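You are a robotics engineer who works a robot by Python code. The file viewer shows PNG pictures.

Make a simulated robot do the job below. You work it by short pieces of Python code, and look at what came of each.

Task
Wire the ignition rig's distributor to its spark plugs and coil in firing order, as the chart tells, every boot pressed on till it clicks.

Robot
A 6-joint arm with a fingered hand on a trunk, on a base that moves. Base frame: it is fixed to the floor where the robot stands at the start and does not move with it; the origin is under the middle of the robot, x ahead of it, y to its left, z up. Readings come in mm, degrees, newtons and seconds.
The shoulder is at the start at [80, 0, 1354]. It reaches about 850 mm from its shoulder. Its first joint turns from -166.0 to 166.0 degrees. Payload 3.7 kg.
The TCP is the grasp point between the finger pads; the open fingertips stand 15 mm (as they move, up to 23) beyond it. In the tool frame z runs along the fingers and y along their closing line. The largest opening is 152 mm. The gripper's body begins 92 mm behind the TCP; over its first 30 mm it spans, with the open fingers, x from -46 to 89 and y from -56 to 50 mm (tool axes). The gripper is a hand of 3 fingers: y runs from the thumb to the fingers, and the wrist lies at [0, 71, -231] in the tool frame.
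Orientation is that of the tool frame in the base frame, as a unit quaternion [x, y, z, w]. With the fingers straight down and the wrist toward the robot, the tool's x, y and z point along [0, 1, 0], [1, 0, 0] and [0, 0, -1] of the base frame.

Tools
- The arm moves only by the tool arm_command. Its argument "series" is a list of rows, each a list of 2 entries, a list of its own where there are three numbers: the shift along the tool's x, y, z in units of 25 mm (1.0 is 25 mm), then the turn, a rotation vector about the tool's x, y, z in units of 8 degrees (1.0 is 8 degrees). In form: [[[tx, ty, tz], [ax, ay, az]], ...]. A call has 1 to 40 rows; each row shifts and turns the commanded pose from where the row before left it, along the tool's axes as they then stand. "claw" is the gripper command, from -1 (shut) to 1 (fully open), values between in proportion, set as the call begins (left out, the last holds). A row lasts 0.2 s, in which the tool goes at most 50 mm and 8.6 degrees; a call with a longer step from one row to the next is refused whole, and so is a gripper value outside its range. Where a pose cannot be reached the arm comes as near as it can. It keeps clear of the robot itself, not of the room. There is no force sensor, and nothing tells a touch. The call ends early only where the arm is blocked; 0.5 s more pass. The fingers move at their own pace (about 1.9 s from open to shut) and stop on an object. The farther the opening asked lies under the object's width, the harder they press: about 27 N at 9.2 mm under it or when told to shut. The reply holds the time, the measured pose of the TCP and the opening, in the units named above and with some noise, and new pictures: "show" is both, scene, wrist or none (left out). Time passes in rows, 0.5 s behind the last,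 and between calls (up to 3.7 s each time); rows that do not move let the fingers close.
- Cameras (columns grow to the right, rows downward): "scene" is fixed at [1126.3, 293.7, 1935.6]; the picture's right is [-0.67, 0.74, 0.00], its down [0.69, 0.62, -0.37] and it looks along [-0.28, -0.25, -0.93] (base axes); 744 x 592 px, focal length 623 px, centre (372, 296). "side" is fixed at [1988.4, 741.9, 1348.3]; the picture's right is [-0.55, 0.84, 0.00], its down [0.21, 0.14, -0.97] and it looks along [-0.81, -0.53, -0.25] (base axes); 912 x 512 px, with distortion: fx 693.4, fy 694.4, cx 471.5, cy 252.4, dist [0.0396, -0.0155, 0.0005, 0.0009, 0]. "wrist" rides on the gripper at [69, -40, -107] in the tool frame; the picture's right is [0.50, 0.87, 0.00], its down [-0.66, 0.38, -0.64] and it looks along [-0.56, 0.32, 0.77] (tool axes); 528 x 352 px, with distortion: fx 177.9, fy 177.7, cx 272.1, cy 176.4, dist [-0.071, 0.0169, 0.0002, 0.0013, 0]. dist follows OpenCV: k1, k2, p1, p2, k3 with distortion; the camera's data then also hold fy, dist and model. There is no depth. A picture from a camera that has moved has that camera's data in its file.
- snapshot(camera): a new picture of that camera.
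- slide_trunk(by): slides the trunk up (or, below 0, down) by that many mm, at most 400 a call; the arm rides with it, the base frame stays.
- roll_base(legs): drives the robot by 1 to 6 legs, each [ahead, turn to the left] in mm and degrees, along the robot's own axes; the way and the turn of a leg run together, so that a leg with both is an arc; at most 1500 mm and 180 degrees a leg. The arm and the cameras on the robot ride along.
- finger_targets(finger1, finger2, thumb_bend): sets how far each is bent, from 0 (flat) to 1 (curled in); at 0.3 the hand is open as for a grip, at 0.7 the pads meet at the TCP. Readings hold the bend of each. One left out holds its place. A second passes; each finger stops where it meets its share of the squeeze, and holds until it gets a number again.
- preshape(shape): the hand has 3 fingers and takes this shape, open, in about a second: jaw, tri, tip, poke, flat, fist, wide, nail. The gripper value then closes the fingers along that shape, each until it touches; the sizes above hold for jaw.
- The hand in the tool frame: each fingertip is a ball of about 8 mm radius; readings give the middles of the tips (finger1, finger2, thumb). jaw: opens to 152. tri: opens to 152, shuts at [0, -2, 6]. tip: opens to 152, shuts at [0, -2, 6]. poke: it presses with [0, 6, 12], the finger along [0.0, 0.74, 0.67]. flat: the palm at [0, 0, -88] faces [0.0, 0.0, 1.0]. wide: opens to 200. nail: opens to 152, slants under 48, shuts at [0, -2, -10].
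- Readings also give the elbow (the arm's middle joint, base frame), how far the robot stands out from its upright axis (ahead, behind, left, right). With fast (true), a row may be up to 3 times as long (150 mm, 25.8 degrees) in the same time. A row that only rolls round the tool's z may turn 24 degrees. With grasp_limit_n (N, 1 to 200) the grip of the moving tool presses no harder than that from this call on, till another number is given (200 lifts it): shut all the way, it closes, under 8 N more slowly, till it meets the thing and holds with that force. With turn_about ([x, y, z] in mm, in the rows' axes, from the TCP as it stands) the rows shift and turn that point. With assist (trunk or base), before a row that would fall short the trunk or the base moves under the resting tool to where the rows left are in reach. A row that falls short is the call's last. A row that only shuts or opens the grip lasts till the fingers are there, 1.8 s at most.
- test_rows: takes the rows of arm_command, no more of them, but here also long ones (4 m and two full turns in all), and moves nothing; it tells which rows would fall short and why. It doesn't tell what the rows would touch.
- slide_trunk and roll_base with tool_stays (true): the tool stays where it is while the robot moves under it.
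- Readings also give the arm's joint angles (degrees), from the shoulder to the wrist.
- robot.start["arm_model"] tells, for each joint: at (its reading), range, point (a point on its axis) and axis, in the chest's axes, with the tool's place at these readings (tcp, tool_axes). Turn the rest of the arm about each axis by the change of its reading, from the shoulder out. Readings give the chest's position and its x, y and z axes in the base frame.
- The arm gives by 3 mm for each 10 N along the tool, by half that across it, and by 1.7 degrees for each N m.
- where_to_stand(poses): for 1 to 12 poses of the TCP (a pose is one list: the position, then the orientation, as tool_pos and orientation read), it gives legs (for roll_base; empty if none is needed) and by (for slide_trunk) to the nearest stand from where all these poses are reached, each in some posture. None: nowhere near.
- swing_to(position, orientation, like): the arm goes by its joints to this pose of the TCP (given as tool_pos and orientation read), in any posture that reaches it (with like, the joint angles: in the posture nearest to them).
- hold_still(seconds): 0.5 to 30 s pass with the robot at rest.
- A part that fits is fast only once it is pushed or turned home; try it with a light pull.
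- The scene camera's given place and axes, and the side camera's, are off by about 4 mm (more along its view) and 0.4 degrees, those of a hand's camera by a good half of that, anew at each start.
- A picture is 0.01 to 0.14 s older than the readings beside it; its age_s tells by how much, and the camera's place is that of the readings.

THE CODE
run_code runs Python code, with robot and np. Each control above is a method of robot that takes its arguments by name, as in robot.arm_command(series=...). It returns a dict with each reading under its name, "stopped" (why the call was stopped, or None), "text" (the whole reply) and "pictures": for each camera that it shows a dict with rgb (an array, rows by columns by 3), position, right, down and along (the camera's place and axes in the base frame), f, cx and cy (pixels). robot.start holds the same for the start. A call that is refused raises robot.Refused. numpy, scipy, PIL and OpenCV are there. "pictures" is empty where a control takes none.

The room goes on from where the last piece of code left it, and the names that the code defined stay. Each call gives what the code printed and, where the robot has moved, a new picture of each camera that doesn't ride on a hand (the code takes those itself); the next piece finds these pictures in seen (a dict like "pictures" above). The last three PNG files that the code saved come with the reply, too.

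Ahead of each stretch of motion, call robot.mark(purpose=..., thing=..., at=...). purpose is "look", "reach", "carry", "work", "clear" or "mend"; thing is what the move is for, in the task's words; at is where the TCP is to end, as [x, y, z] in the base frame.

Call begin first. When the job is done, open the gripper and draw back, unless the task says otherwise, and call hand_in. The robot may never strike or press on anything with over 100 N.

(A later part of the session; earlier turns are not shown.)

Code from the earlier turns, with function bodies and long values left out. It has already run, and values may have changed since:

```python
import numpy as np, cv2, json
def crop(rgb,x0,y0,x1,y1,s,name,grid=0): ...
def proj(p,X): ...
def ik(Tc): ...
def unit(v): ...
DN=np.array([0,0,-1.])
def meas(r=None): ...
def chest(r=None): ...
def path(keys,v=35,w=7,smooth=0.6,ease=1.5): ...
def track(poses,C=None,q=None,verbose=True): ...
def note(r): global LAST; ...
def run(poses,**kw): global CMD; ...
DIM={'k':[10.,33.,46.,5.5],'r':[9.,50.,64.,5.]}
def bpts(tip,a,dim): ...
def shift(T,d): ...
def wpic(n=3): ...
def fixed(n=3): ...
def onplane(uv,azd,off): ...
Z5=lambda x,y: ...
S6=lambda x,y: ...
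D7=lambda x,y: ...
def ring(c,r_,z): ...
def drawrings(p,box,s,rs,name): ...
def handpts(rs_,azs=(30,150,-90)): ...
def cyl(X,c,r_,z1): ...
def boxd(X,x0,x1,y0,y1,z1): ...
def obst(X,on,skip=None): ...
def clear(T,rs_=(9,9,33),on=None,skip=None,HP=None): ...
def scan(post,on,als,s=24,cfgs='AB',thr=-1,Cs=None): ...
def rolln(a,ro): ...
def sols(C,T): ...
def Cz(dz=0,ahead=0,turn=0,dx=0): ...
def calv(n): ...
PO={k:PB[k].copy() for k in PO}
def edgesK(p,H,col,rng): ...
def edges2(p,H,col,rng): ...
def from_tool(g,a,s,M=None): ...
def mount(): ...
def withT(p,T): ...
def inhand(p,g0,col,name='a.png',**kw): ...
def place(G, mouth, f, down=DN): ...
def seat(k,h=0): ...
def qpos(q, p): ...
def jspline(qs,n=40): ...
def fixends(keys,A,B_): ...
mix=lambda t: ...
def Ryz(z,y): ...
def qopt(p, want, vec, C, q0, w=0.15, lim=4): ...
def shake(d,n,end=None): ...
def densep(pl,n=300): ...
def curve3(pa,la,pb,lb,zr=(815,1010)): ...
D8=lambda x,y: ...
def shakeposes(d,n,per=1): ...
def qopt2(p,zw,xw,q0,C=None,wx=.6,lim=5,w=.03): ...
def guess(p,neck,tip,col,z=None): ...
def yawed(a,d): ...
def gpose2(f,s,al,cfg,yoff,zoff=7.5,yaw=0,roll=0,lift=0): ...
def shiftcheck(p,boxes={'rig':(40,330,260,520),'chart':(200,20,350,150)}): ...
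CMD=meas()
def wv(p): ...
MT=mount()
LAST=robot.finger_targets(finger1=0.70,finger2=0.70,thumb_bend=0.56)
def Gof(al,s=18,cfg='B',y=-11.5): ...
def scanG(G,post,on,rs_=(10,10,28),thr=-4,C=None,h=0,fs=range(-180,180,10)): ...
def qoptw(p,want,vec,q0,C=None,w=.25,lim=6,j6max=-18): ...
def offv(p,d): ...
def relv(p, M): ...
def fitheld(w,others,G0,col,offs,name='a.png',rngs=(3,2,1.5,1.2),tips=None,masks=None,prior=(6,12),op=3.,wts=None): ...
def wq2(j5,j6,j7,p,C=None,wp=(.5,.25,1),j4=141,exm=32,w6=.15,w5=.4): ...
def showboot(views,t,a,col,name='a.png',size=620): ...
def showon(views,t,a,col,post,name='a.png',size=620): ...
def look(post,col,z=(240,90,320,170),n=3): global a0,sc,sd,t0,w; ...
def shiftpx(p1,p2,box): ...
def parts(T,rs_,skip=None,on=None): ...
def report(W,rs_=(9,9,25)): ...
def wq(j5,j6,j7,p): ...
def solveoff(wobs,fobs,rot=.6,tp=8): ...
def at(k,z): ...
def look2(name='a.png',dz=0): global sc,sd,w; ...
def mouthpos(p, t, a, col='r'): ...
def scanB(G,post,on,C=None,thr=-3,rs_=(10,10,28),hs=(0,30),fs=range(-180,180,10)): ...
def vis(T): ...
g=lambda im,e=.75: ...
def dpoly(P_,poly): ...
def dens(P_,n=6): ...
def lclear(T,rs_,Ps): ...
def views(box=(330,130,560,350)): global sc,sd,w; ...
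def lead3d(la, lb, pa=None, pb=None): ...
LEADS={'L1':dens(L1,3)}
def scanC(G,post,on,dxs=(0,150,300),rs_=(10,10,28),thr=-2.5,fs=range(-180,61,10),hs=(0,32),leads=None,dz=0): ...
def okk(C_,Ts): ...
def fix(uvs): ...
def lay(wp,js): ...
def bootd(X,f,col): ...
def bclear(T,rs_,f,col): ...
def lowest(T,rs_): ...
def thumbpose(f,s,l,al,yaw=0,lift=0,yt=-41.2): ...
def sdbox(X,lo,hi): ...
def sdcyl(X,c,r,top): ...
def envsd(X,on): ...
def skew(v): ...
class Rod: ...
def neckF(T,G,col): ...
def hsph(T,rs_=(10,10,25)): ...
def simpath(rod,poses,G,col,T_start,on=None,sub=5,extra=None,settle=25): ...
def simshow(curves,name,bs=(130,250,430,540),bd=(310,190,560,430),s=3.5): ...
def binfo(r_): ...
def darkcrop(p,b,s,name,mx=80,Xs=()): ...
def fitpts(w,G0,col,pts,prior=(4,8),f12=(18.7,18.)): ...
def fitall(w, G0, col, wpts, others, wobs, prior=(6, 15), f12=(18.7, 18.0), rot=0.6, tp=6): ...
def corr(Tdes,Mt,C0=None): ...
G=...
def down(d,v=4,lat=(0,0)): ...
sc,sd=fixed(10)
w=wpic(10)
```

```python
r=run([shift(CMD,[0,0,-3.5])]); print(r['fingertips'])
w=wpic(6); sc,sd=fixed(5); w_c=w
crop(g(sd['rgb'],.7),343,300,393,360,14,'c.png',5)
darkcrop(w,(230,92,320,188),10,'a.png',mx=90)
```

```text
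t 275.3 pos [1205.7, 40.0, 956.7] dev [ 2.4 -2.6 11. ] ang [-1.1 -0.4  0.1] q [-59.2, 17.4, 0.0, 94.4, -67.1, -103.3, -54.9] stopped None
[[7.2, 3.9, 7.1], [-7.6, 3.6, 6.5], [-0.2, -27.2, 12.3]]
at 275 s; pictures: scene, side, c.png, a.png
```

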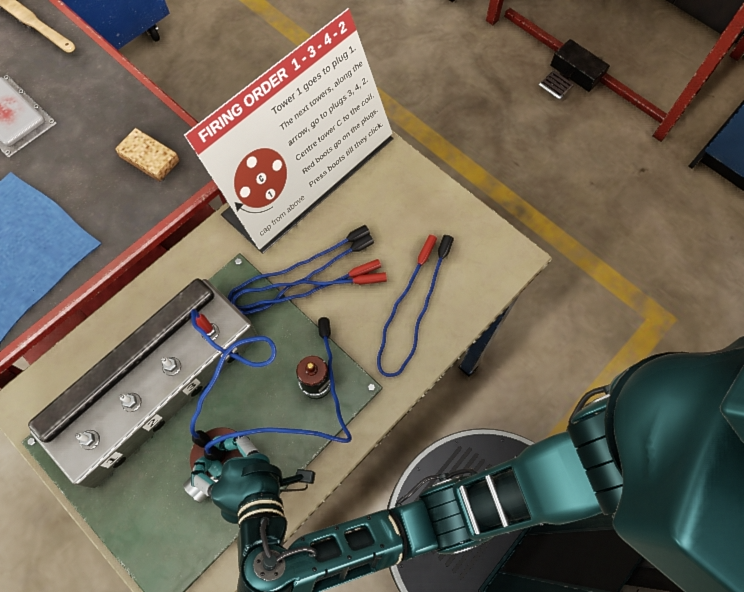

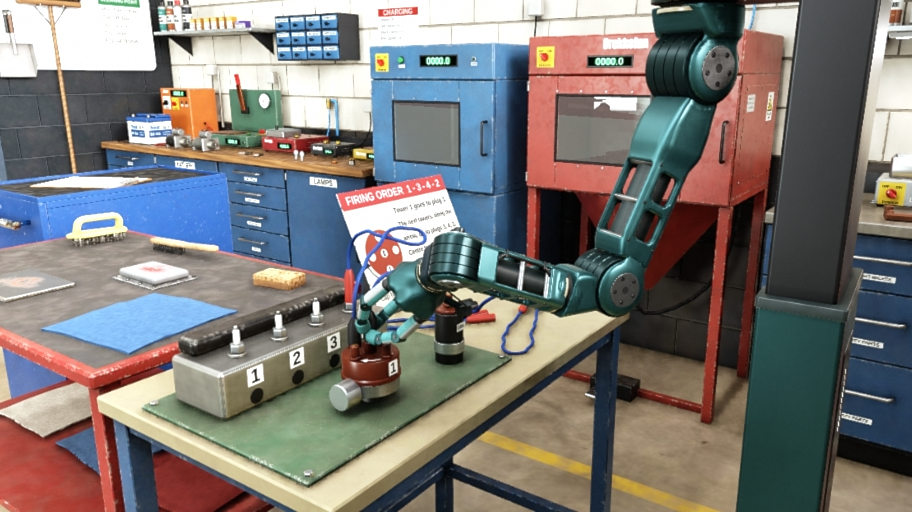

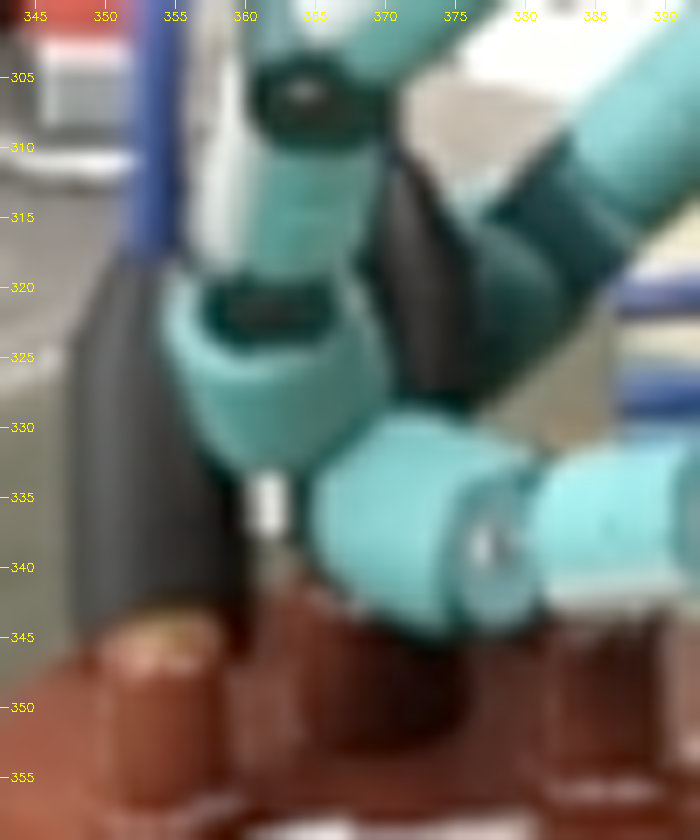

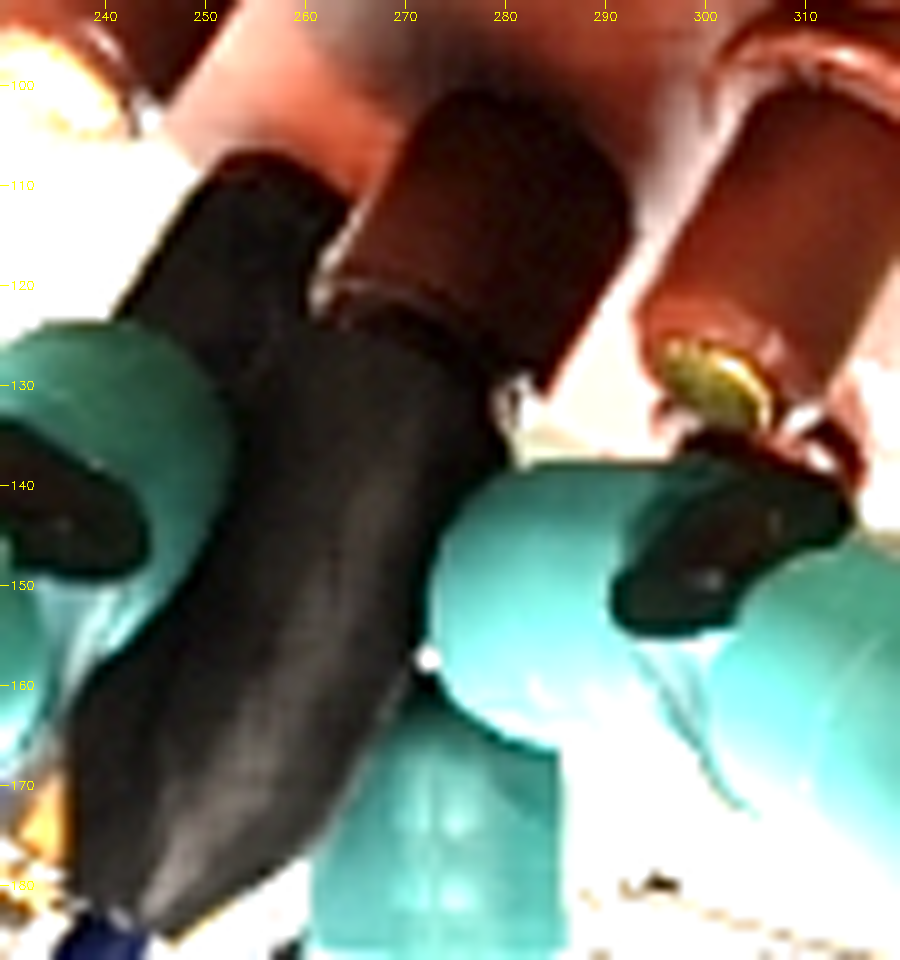

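```python
Mt=solveoff([(PO['T1'],(301,130.3)),(PO['T4'],(235.3,99.3)),(seat('C',5.6+46.1),(240.5,183))],[],rot=.4)
Mi=np.linalg.inv(Mt); Gn=(Mi[:3,:3]@seat('C',5.6)+Mi[:3,3],Mi[:3,:3]@DN)
def tipsrel(G_):
    t,a=G_; ft=np.array(LAST['fingertips']); d=ft-t; s=-d@a; n=unit(np.array([0,0,1.])-a*a[2]); l=np.cross(n,a); print('G',t,a*100,'s',s,'h',d@n,'lat',d@l)
tipsrel(Gn)
darkcrop(withT(w,MT),(225,92,320,195),9,'a.png',mx=90,Xs=[bpts(*Gn,DIM['k'])])
a_=unit([np.cos(np.radians(45)),0.03,np.sin(np.radians(45))]); n_=unit(np.array([0,0,1.])-a_*a_[2])
Gp=(np.array([0,-11.5,7])+a_*45+n_*2.5,a_); tipsrel(Gp)
for f_ in (-80,-75):
    T=place(Gp,seat('C',5.6),f_); print(T[:3,3]-Mt[:3,3],[q.round().tolist() for q in ik(np.linalg.inv(chest())@T)],parts(shift(T,[0,0,-10]),(9,9,33),skip='C'),lclear(T,(9,9,33),LEADS['L1']))
```

```text
offset [ 4.2 -0.7 -0.9 -0.1 -0.2  0.1] res [ 0.7 -1.1  0.5  1.5 -1.7 -0.1]
G [ 11.1 -11.3  23. ] [72.4 13.  67.8] s [11.6 22.8 17.5] h [-10.9  -1.4   1.6] lat [ 15.6  17.9 -13.7]
G [ 30.  -10.2  40.6] [70.7  3.  70.7] s [39.4 50.3 41.9] h [-8.   2.1  1.9] lat [ 15.1  15.4 -15.7]
[-1.  -3.3 27.5] [[-58.0, 22.0, 0.0, 97.0, -64.0, -110.0, -56.0]] {'f1': (22.6, 'T1'), 'f2': (28.8, 'T3'), 'th': (26.7, 'T3'), 'palm': (96.5, 'T1'), 'wrist': (169.0, 'T1'), 'cam': (106.3, 'T1')} 26.7
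[-1.8 -2.5 27.5] [[-57.0, 19.0, 0.0, 101.0, -63.0, -106.0, -60.0]] {'f1': (21.7, 'T1'), 'f2': (29.9, 'T3'), 'th': (25.1, 'T3'), 'palm': (96.5, 'T1'), 'wrist': (168.8, 'T1'), 'cam': (107.8, 'T1')} 24.9
at 275 s; pictures: a.png
```

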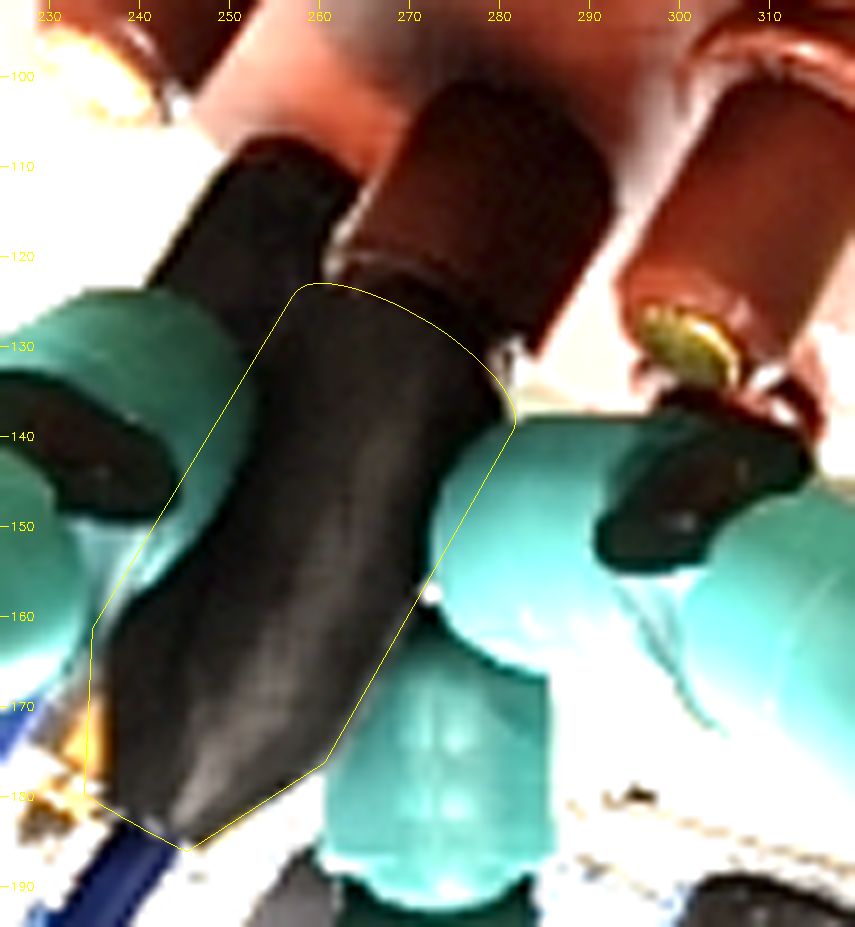

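```python
robot.mark(purpose="work",thing="shift the grip to the boot's shoulder to press it home on tower C",at=[1207,36,985])
offp=Mt[:3,3]-meas()[:3,3]
r=run(path([CMD,shift(CMD,[0,0,9.5])],v=6,ease=.5,smooth=0))
r=robot.finger_targets(thumb_bend=0.57); note(r); print(r['fingertips'])
Gp=(np.array([0,-10.8,7])+a_*46.5+n_*2.5,a_)
Td=place(Gp,seat('C',5.6),-77); offp=np.array([2.8,.3,0]); Tc=shift(Td,-offp-np.array([2.2,-3,-.2]))
yax=Td[:3,1]*[1,1,0]
pl=path([CMD,shift(CMD,yax*1.5+[0,0,6]),shift(Tc,yax*3.5+[0,0,-5]),Tc],v=9,w=3,smooth=.25,ease=1); track(pl)
r=run(pl); print(r['fingertips'])
w=wpic(6); sc,sd=fixed(4)
crop(g(sd['rgb'],.7),343,285,403,360,12,'c.png',5)
darkcrop(withT(w,MT),(215,72,325,195),8,'a.png',mx=110,Xs=[bpts(*Gp,DIM['k'])])
```

```text
t 276.2 pos [1205.2, 39.2, 956.9] dev [ 1.9 -3.4  1.7] ang [-0.2 -0.1  0.1] q [-59.1, 17.4, 0.0, 95.4, -66.9, -103.8, -56.5] stopped None
t 277.4 pos [1205.2, 39.7, 954.3] dev [ 1.9 -2.9 -0.9] ang [0.2 0.1 0.1] q [-59.0, 17.4, 0.0, 95.2, -66.7, -103.9, -56.5] stopped None
[[8.8, 4.8, 6.9], [-5.0, 4.7, 4.2], [0.0, -48.8, 10.2]]
rows 5 maxstep 1.7 minmarg 6.7 end [ -57.2   19.     0.   102.   -63.7 -108.3  -59.6]
t 278.9 pos [1204.1, 35.6, 985.1] dev [ 1.4 -3.5  0.1] ang [ 0.1 -0.  -0.5] q [-57.1, 19.7, 0.0, 100.8, -63.7, -108.5, -59.1] stopped None
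[[8.0, 4.4, 6.9], [-7.6, 4.2, 6.9], [0.6, -36.1, 7.0]]
at 279 s; pictures: scene, side, c.png, a.png
```

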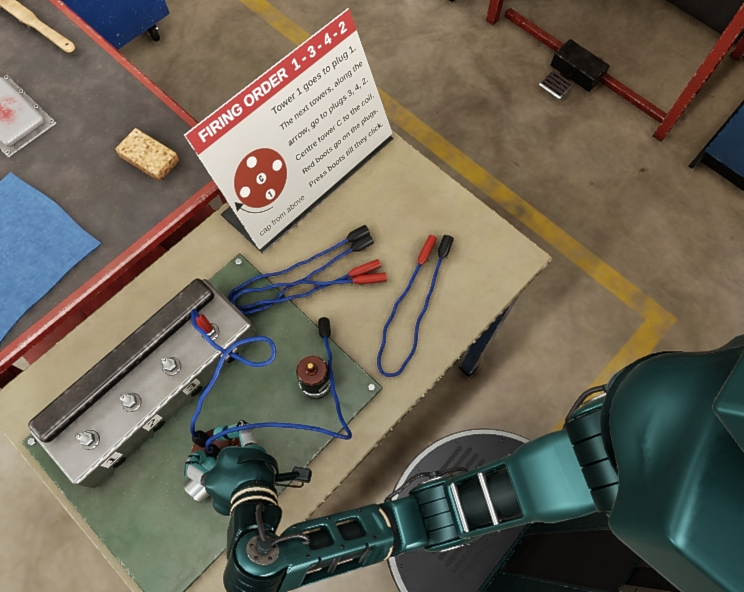

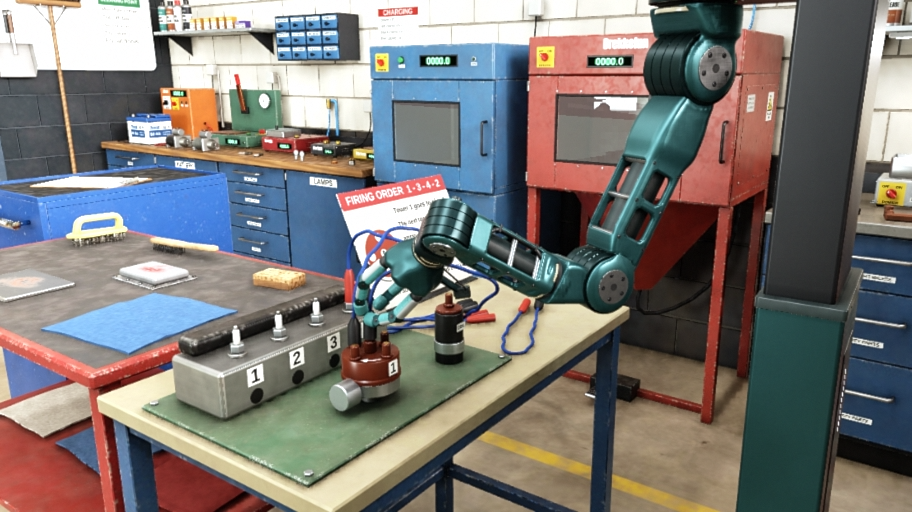

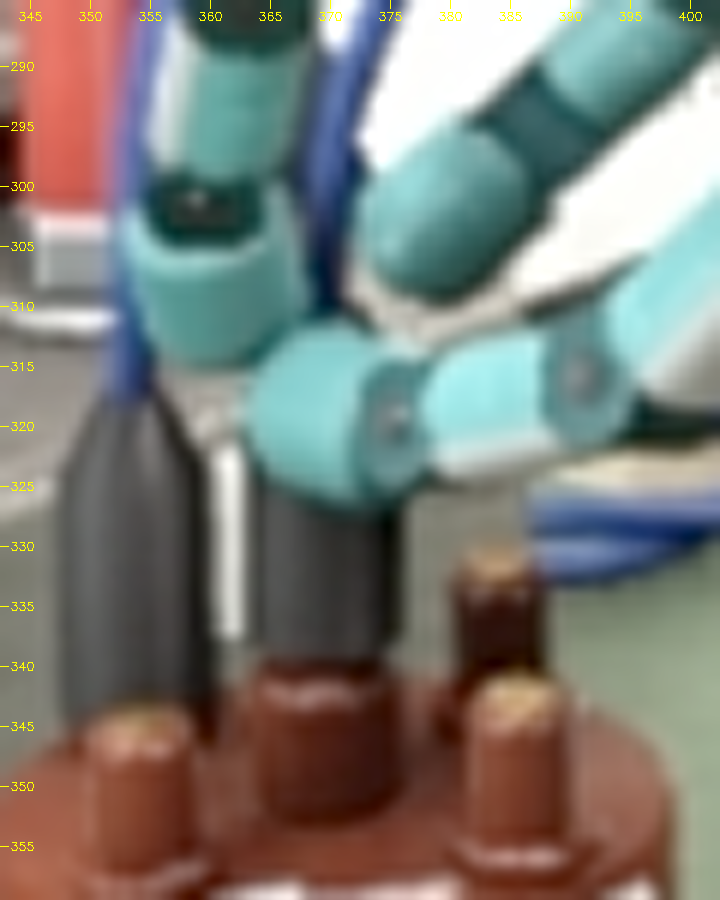

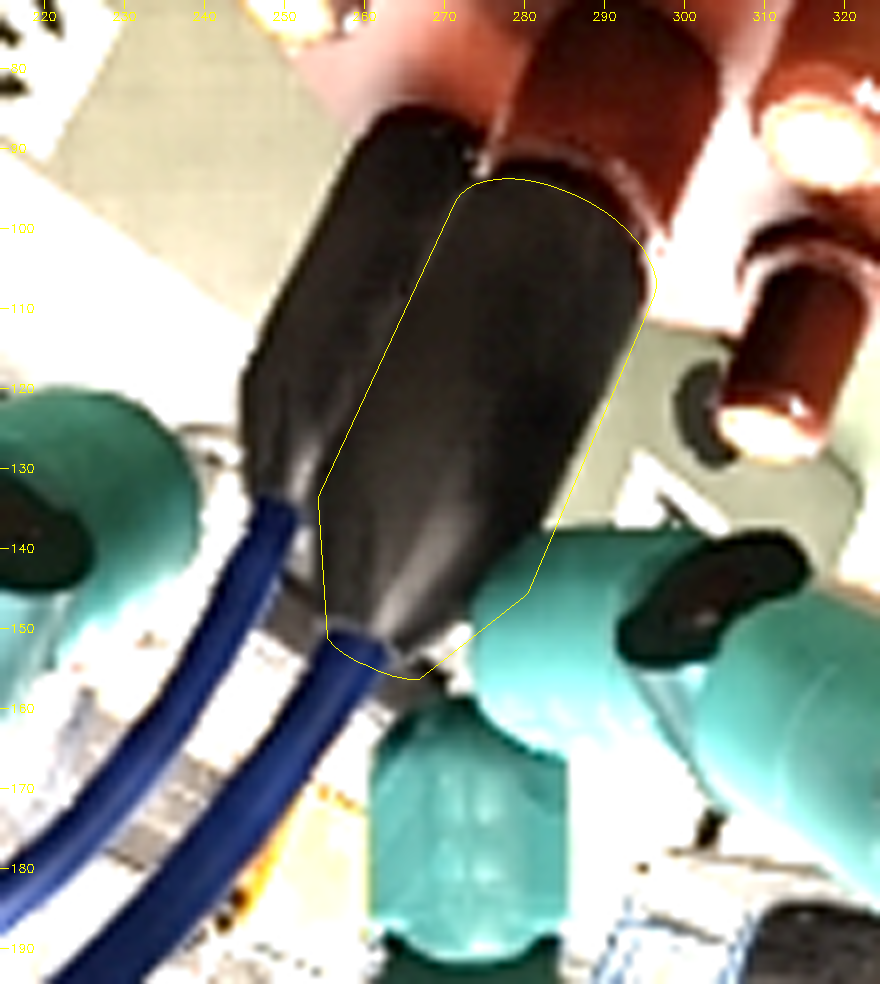

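```python
r=robot.finger_targets(finger1=0.70,finger2=0.70,thumb_bend=0.75); note(r); print(r['fingertips'],r['bend'])
w=wpic(5); sc,sd=fixed(3)
crop(g(sd['rgb'],.7),343,285,403,360,10,'c.png',5)
darkcrop(withT(w,MT),(215,72,325,195),7,'a.png',mx=110)
```

```text
t 280.1 pos [1206.5, 34.2, 985.7] dev [ 3.8 -4.9  0.7] ang [-0.1 -0.4 -0.6] q [-57.1, 19.7, 0.0, 101.0, -63.6, -108.5, -58.9] stopped None
[[11.7, 5.7, 8.9], [-7.1, 4.0, 6.0], [-0.2, -18.0, 6.8]] [0.67, 0.7, 0.67]
at 280 s; pictures: scene, side, c.png, a.png
```

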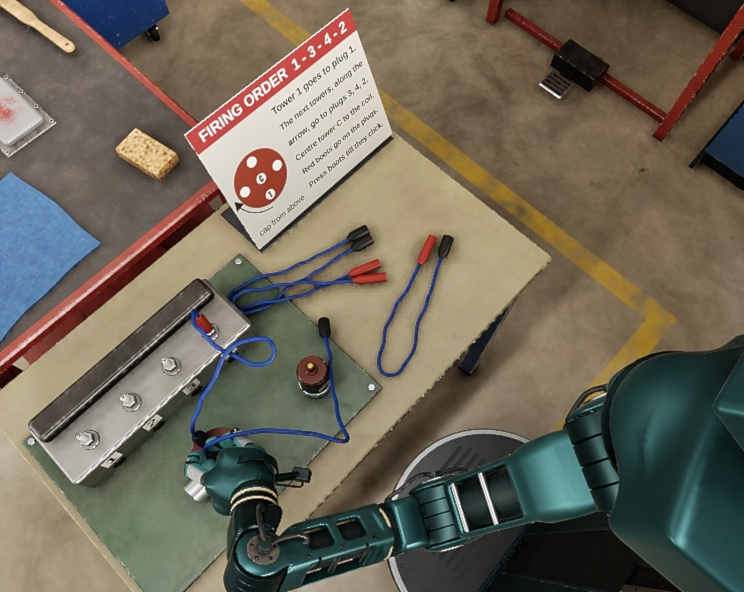

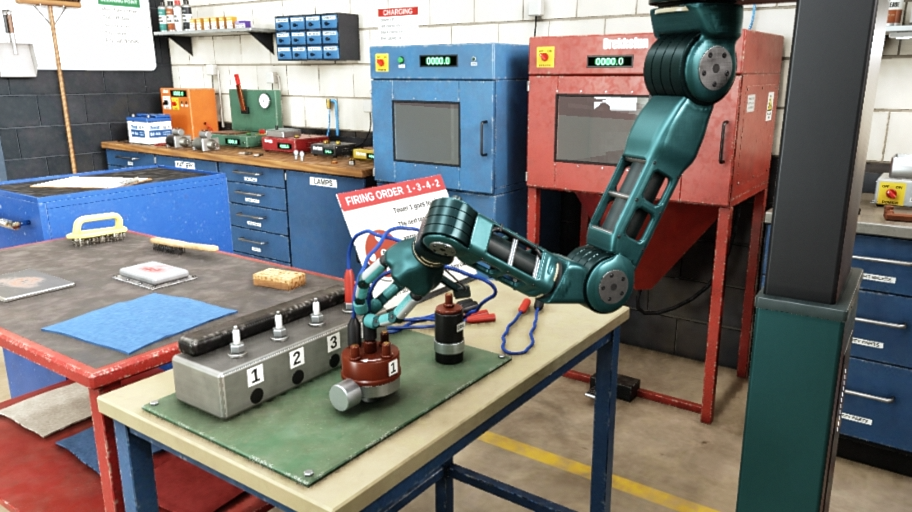

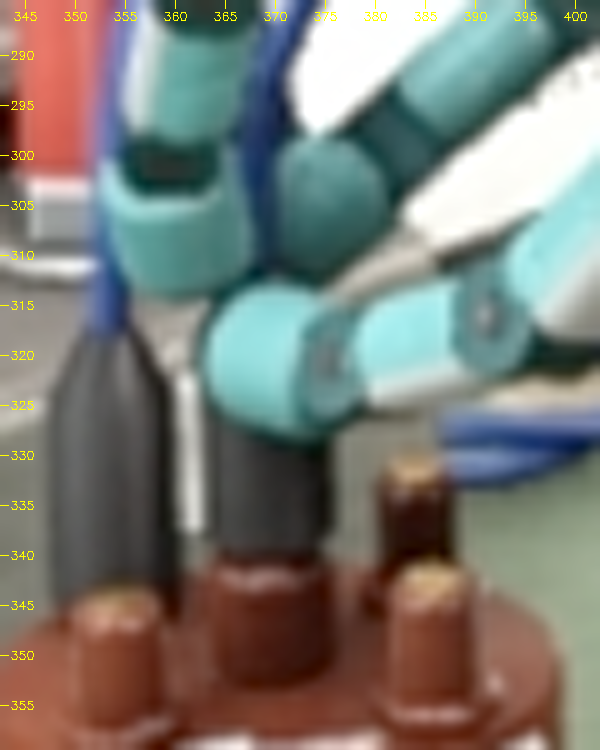

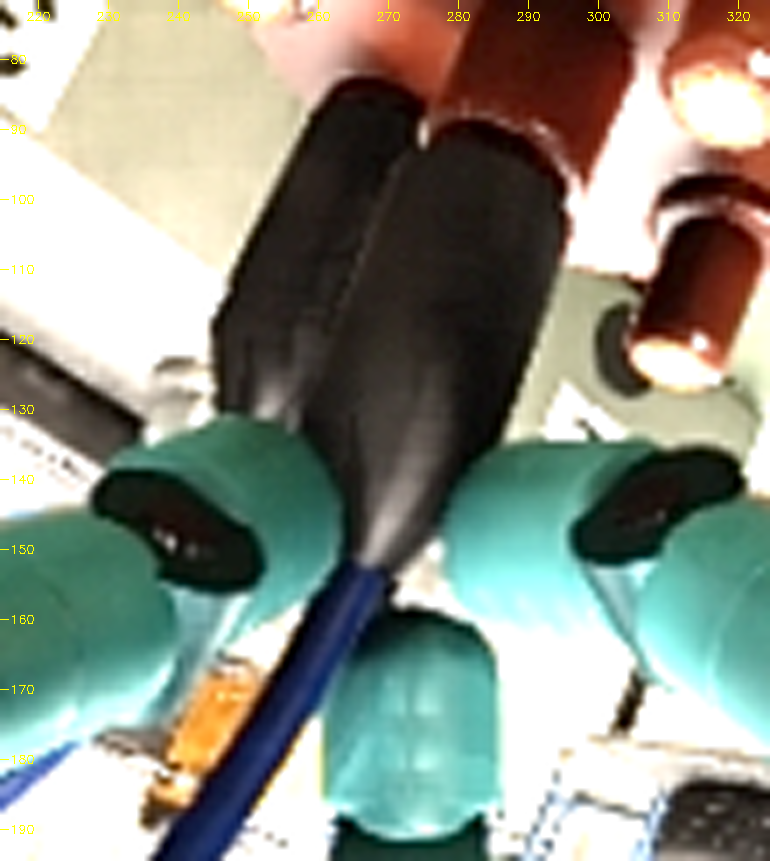

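```python
robot.mark(purpose="work",thing="press the coil lead's boot home on tower C",at=[1203,35,978])
yh=unit(CMD[:3,1]*[1,1,0])
r=run(path([CMD,shift(CMD,-yh*3.2+[0,0,-3]),shift(CMD,-yh*3.5+[0,0,-14])],v=4,smooth=.2,ease=.6)); print(r['fingertips'])
w=wpic(5); sc,sd=fixed(4)
crop(g(sd['rgb'],.7),343,285,403,360,10,'c.png',5)
darkcrop(withT(w,MT),(215,72,325,195),7,'a.png',mx=110)
```

```text
t 281.5 pos [1204.0, 35.9, 983.9] dev [ 4.7 -2.3 12.9] ang [-1.  -1.1 -0.2] q [-56.8, 18.7, 0.0, 101.1, -63.1, -107.1, -57.3] stopped None
[[11.5, 7.7, 7.6], [-7.1, 4.0, 6.0], [-0.2, -18.0, 6.8]]
at 282 s; pictures: scene, side, c.png, a.png
```

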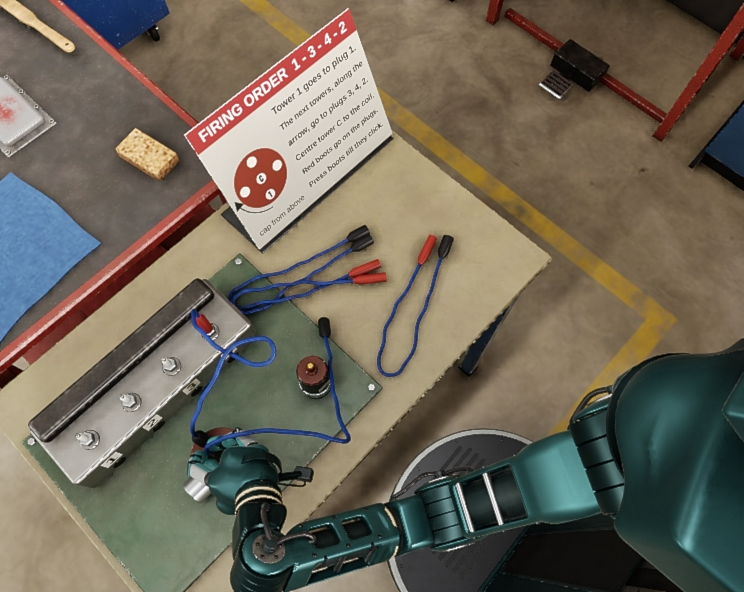

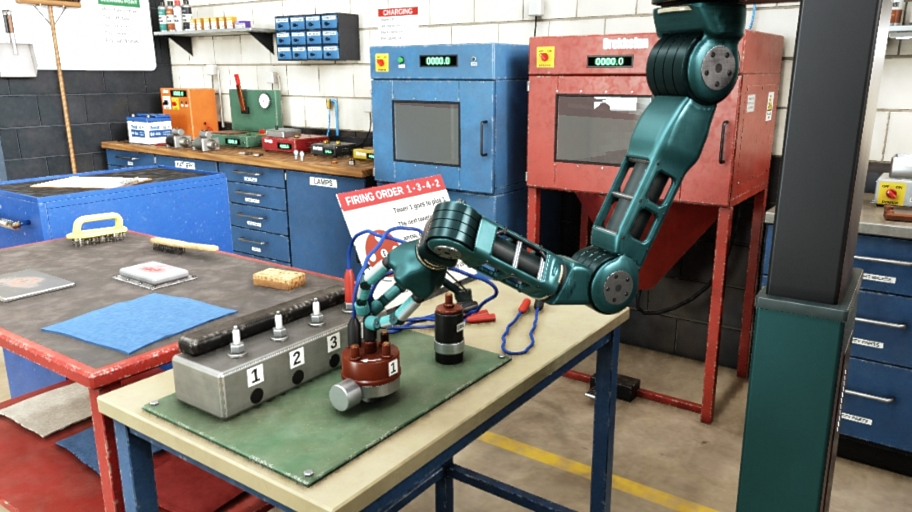

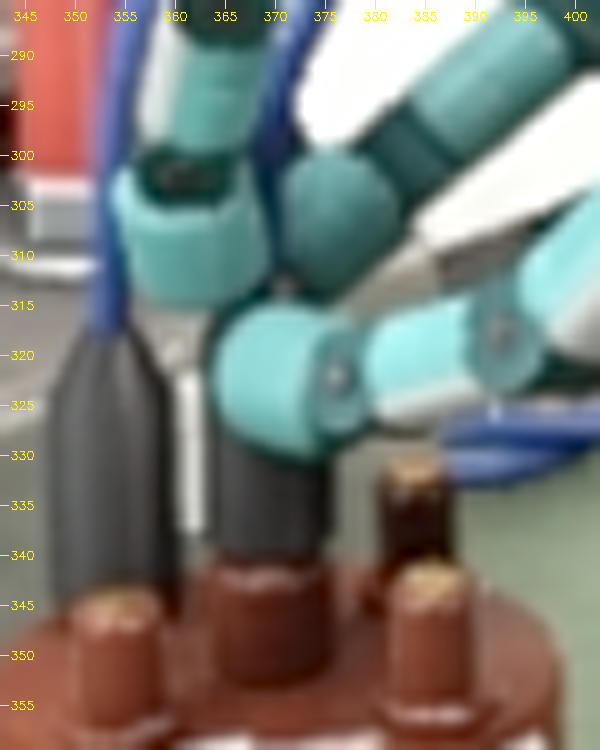

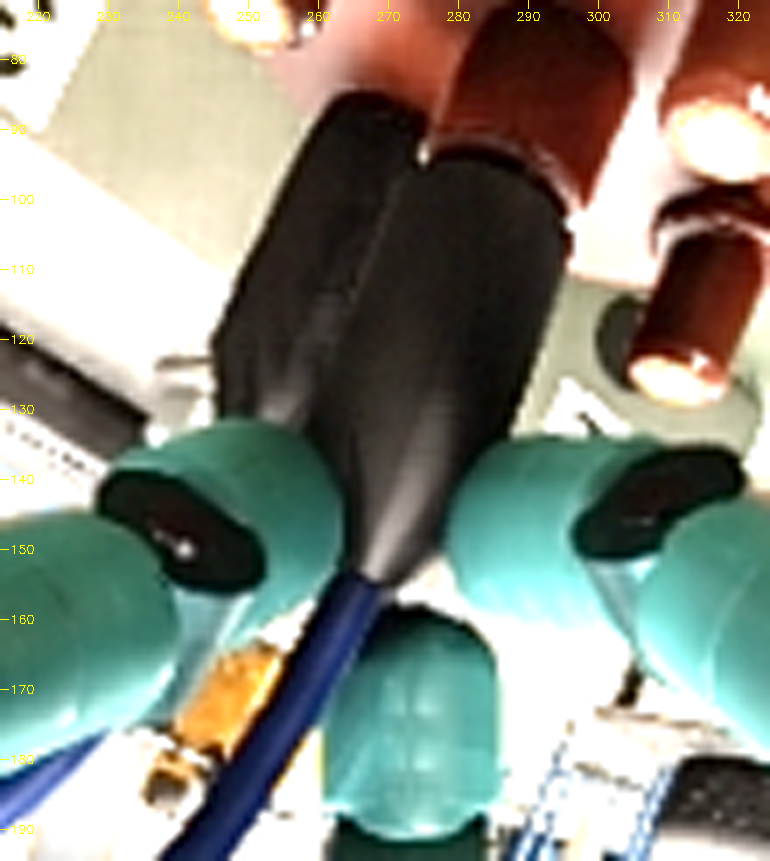

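```python
w_d=w
r=run(path([CMD,shift(CMD,[-2,-4,-.5])],v=2,smooth=0,ease=.5)); print(r['fingertips'])
w=wpic(6); sc,sd=fixed(5)
crop(g(sd['rgb'],.7),343,285,403,360,10,'c.png',5)
darkcrop(withT(w,MT),(215,72,325,195),7,'a.png',mx=110)
```

```text
t 282.3 pos [1203.9, 34.4, 980.3] dev [6.6 0.2 9.8] ang [-0.6 -1.1  0.1] q [-56.4, 18.7, 0.0, 100.8, -62.5, -106.8, -57.5] stopped None
[[11.5, 7.7, 7.6], [-7.1, 4.0, 6.0], [-0.2, -18.0, 6.8]]
at 282 s; pictures: scene, side, c.png, a.png
```

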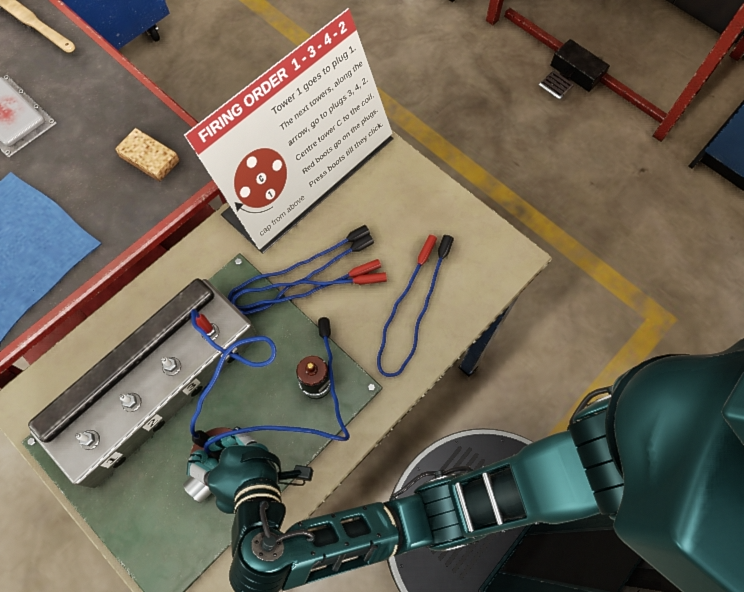

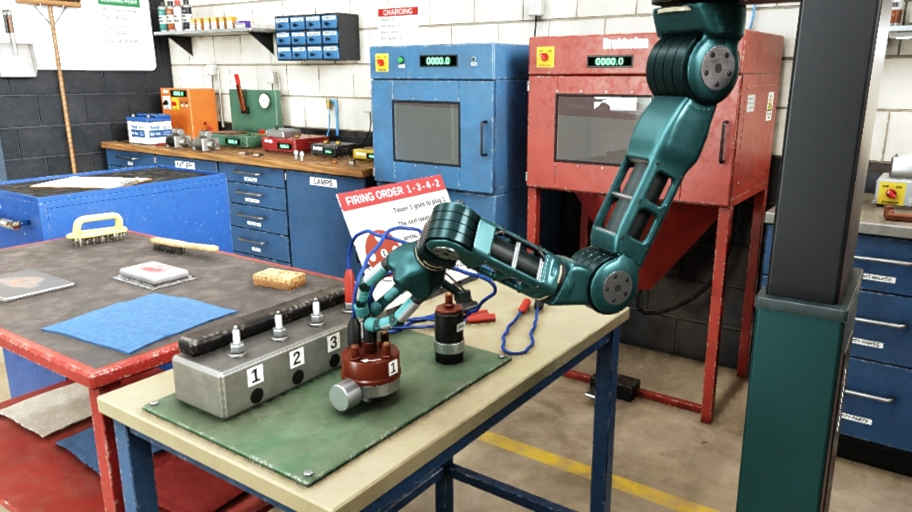

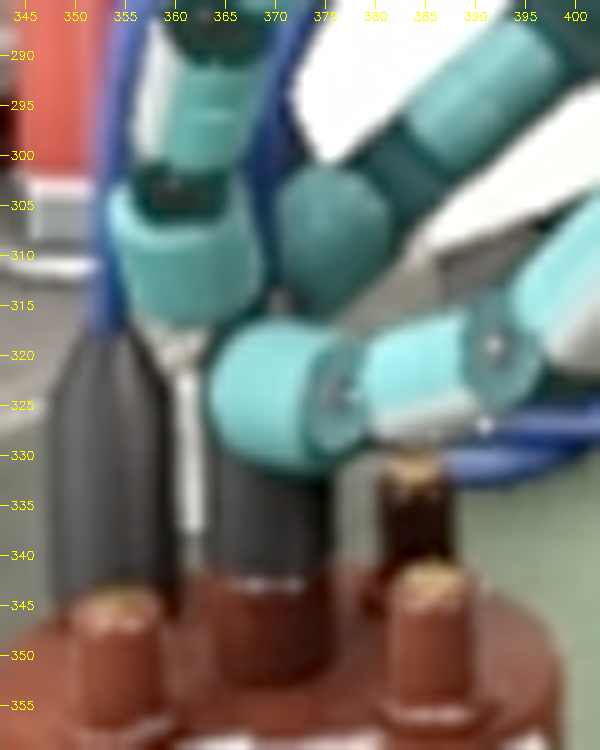

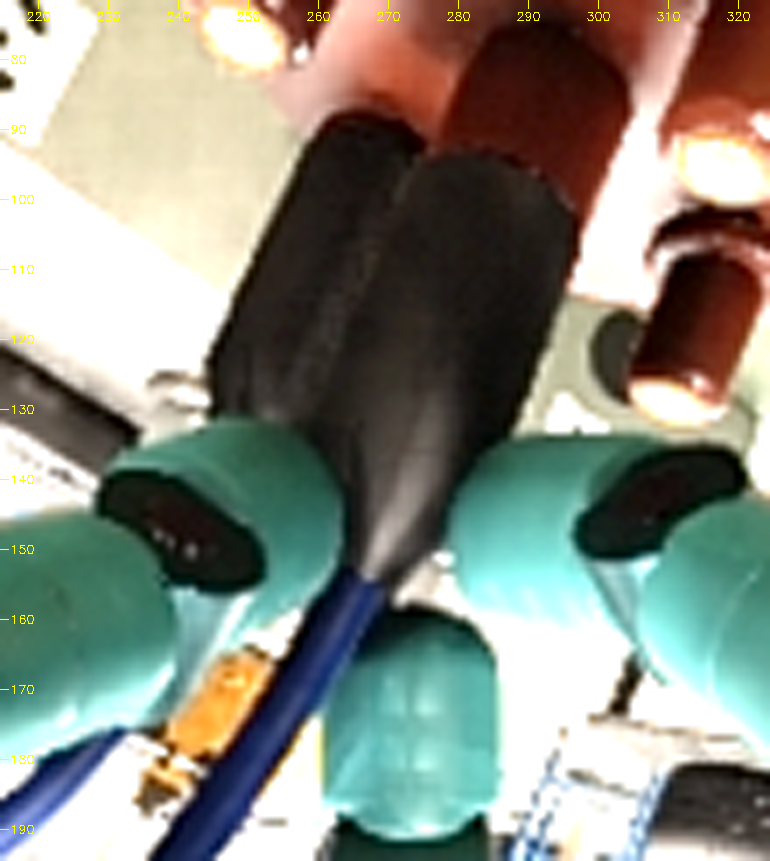

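```python
w_e=w; sd_e=sd
robot.mark(purpose="work",thing="light pull on the boot on tower C",at=[1204,35,983])
r=run(path([CMD,shift(CMD,[4.6,3.4,12.5])],v=4,smooth=0,ease=.8)); print(r['fingertips'])
w=wpic(6); sc,sd=fixed(5)
crop(g(sd['rgb'],.7),343,285,403,360,10,'c.png',5)
darkcrop(withT(w,MT),(215,72,325,195),7,'a.png',mx=110)
```

```text
t 283.8 pos [1203.2, 33.7, 983.1] dev [ 1.3 -3.9  0.1] ang [ 0.3 -0.3 -0.4] q [-56.7, 19.4, 0.0, 100.9, -63.0, -108.1, -58.7] stopped None
[[13.3, 6.3, 8.6], [-7.1, 4.0, 6.0], [0.4, -17.3, 8.5]]
at 284 s; pictures: scene, side, c.png, a.png
```

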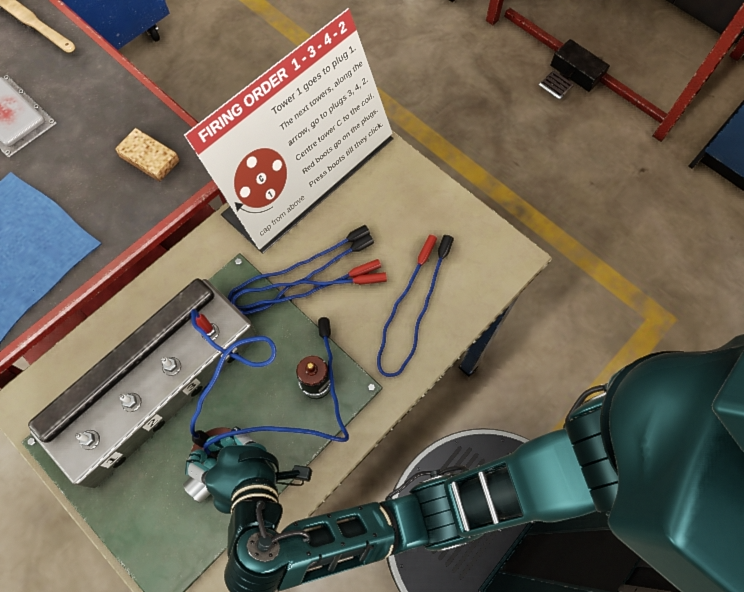

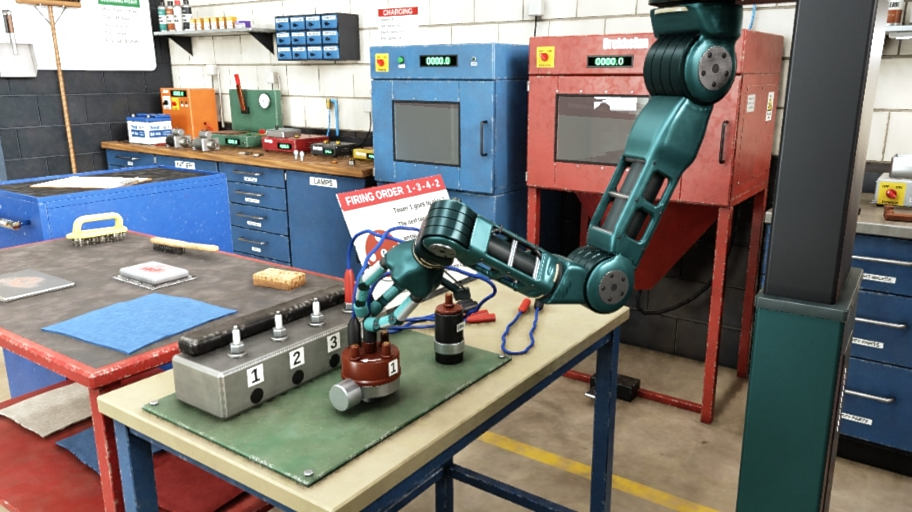

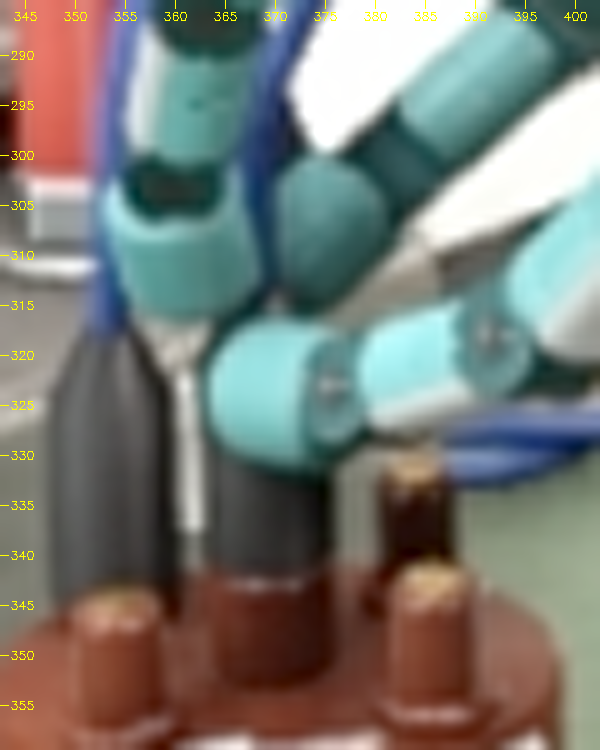

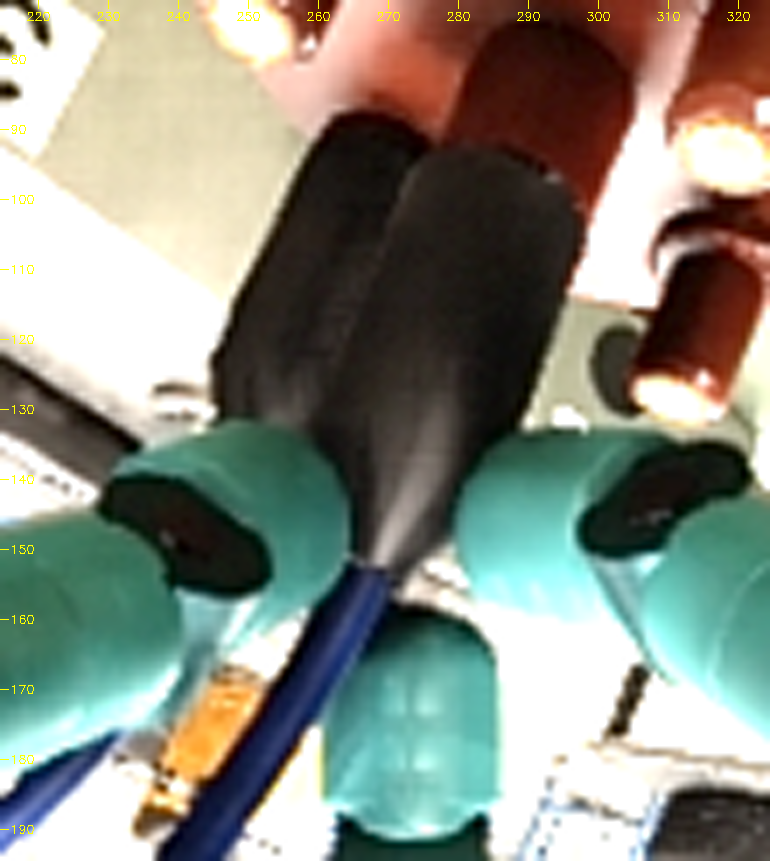

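```python
r=run([shift(CMD,[0,0,2.5])]); print(r['fingertips'])
w=wpic(6); sc,sd=fixed(5)
crop(g(sd['rgb'],.7),343,285,403,360,10,'c.png',5)
darkcrop(withT(w,MT),(215,72,325,195),7,'a.png',mx=110)
crop(sc['rgb'],180,280,420,480,5,'b.png',10)
```

```text
t 285.0 pos [1204.3, 34.4, 984.9] dev [ 2.4 -3.2 -0.6] ang [ 0.4 -0.2 -0.3] q [-56.6, 19.7, 0.0, 101.0, -63.2, -108.4, -59.5] stopped None
[[14.1, 8.1, 8.8], [-7.1, 4.0, 6.0], [1.0, -15.6, 8.4]]
at 285 s; pictures: scene, side, c.png, a.png, b.png
```

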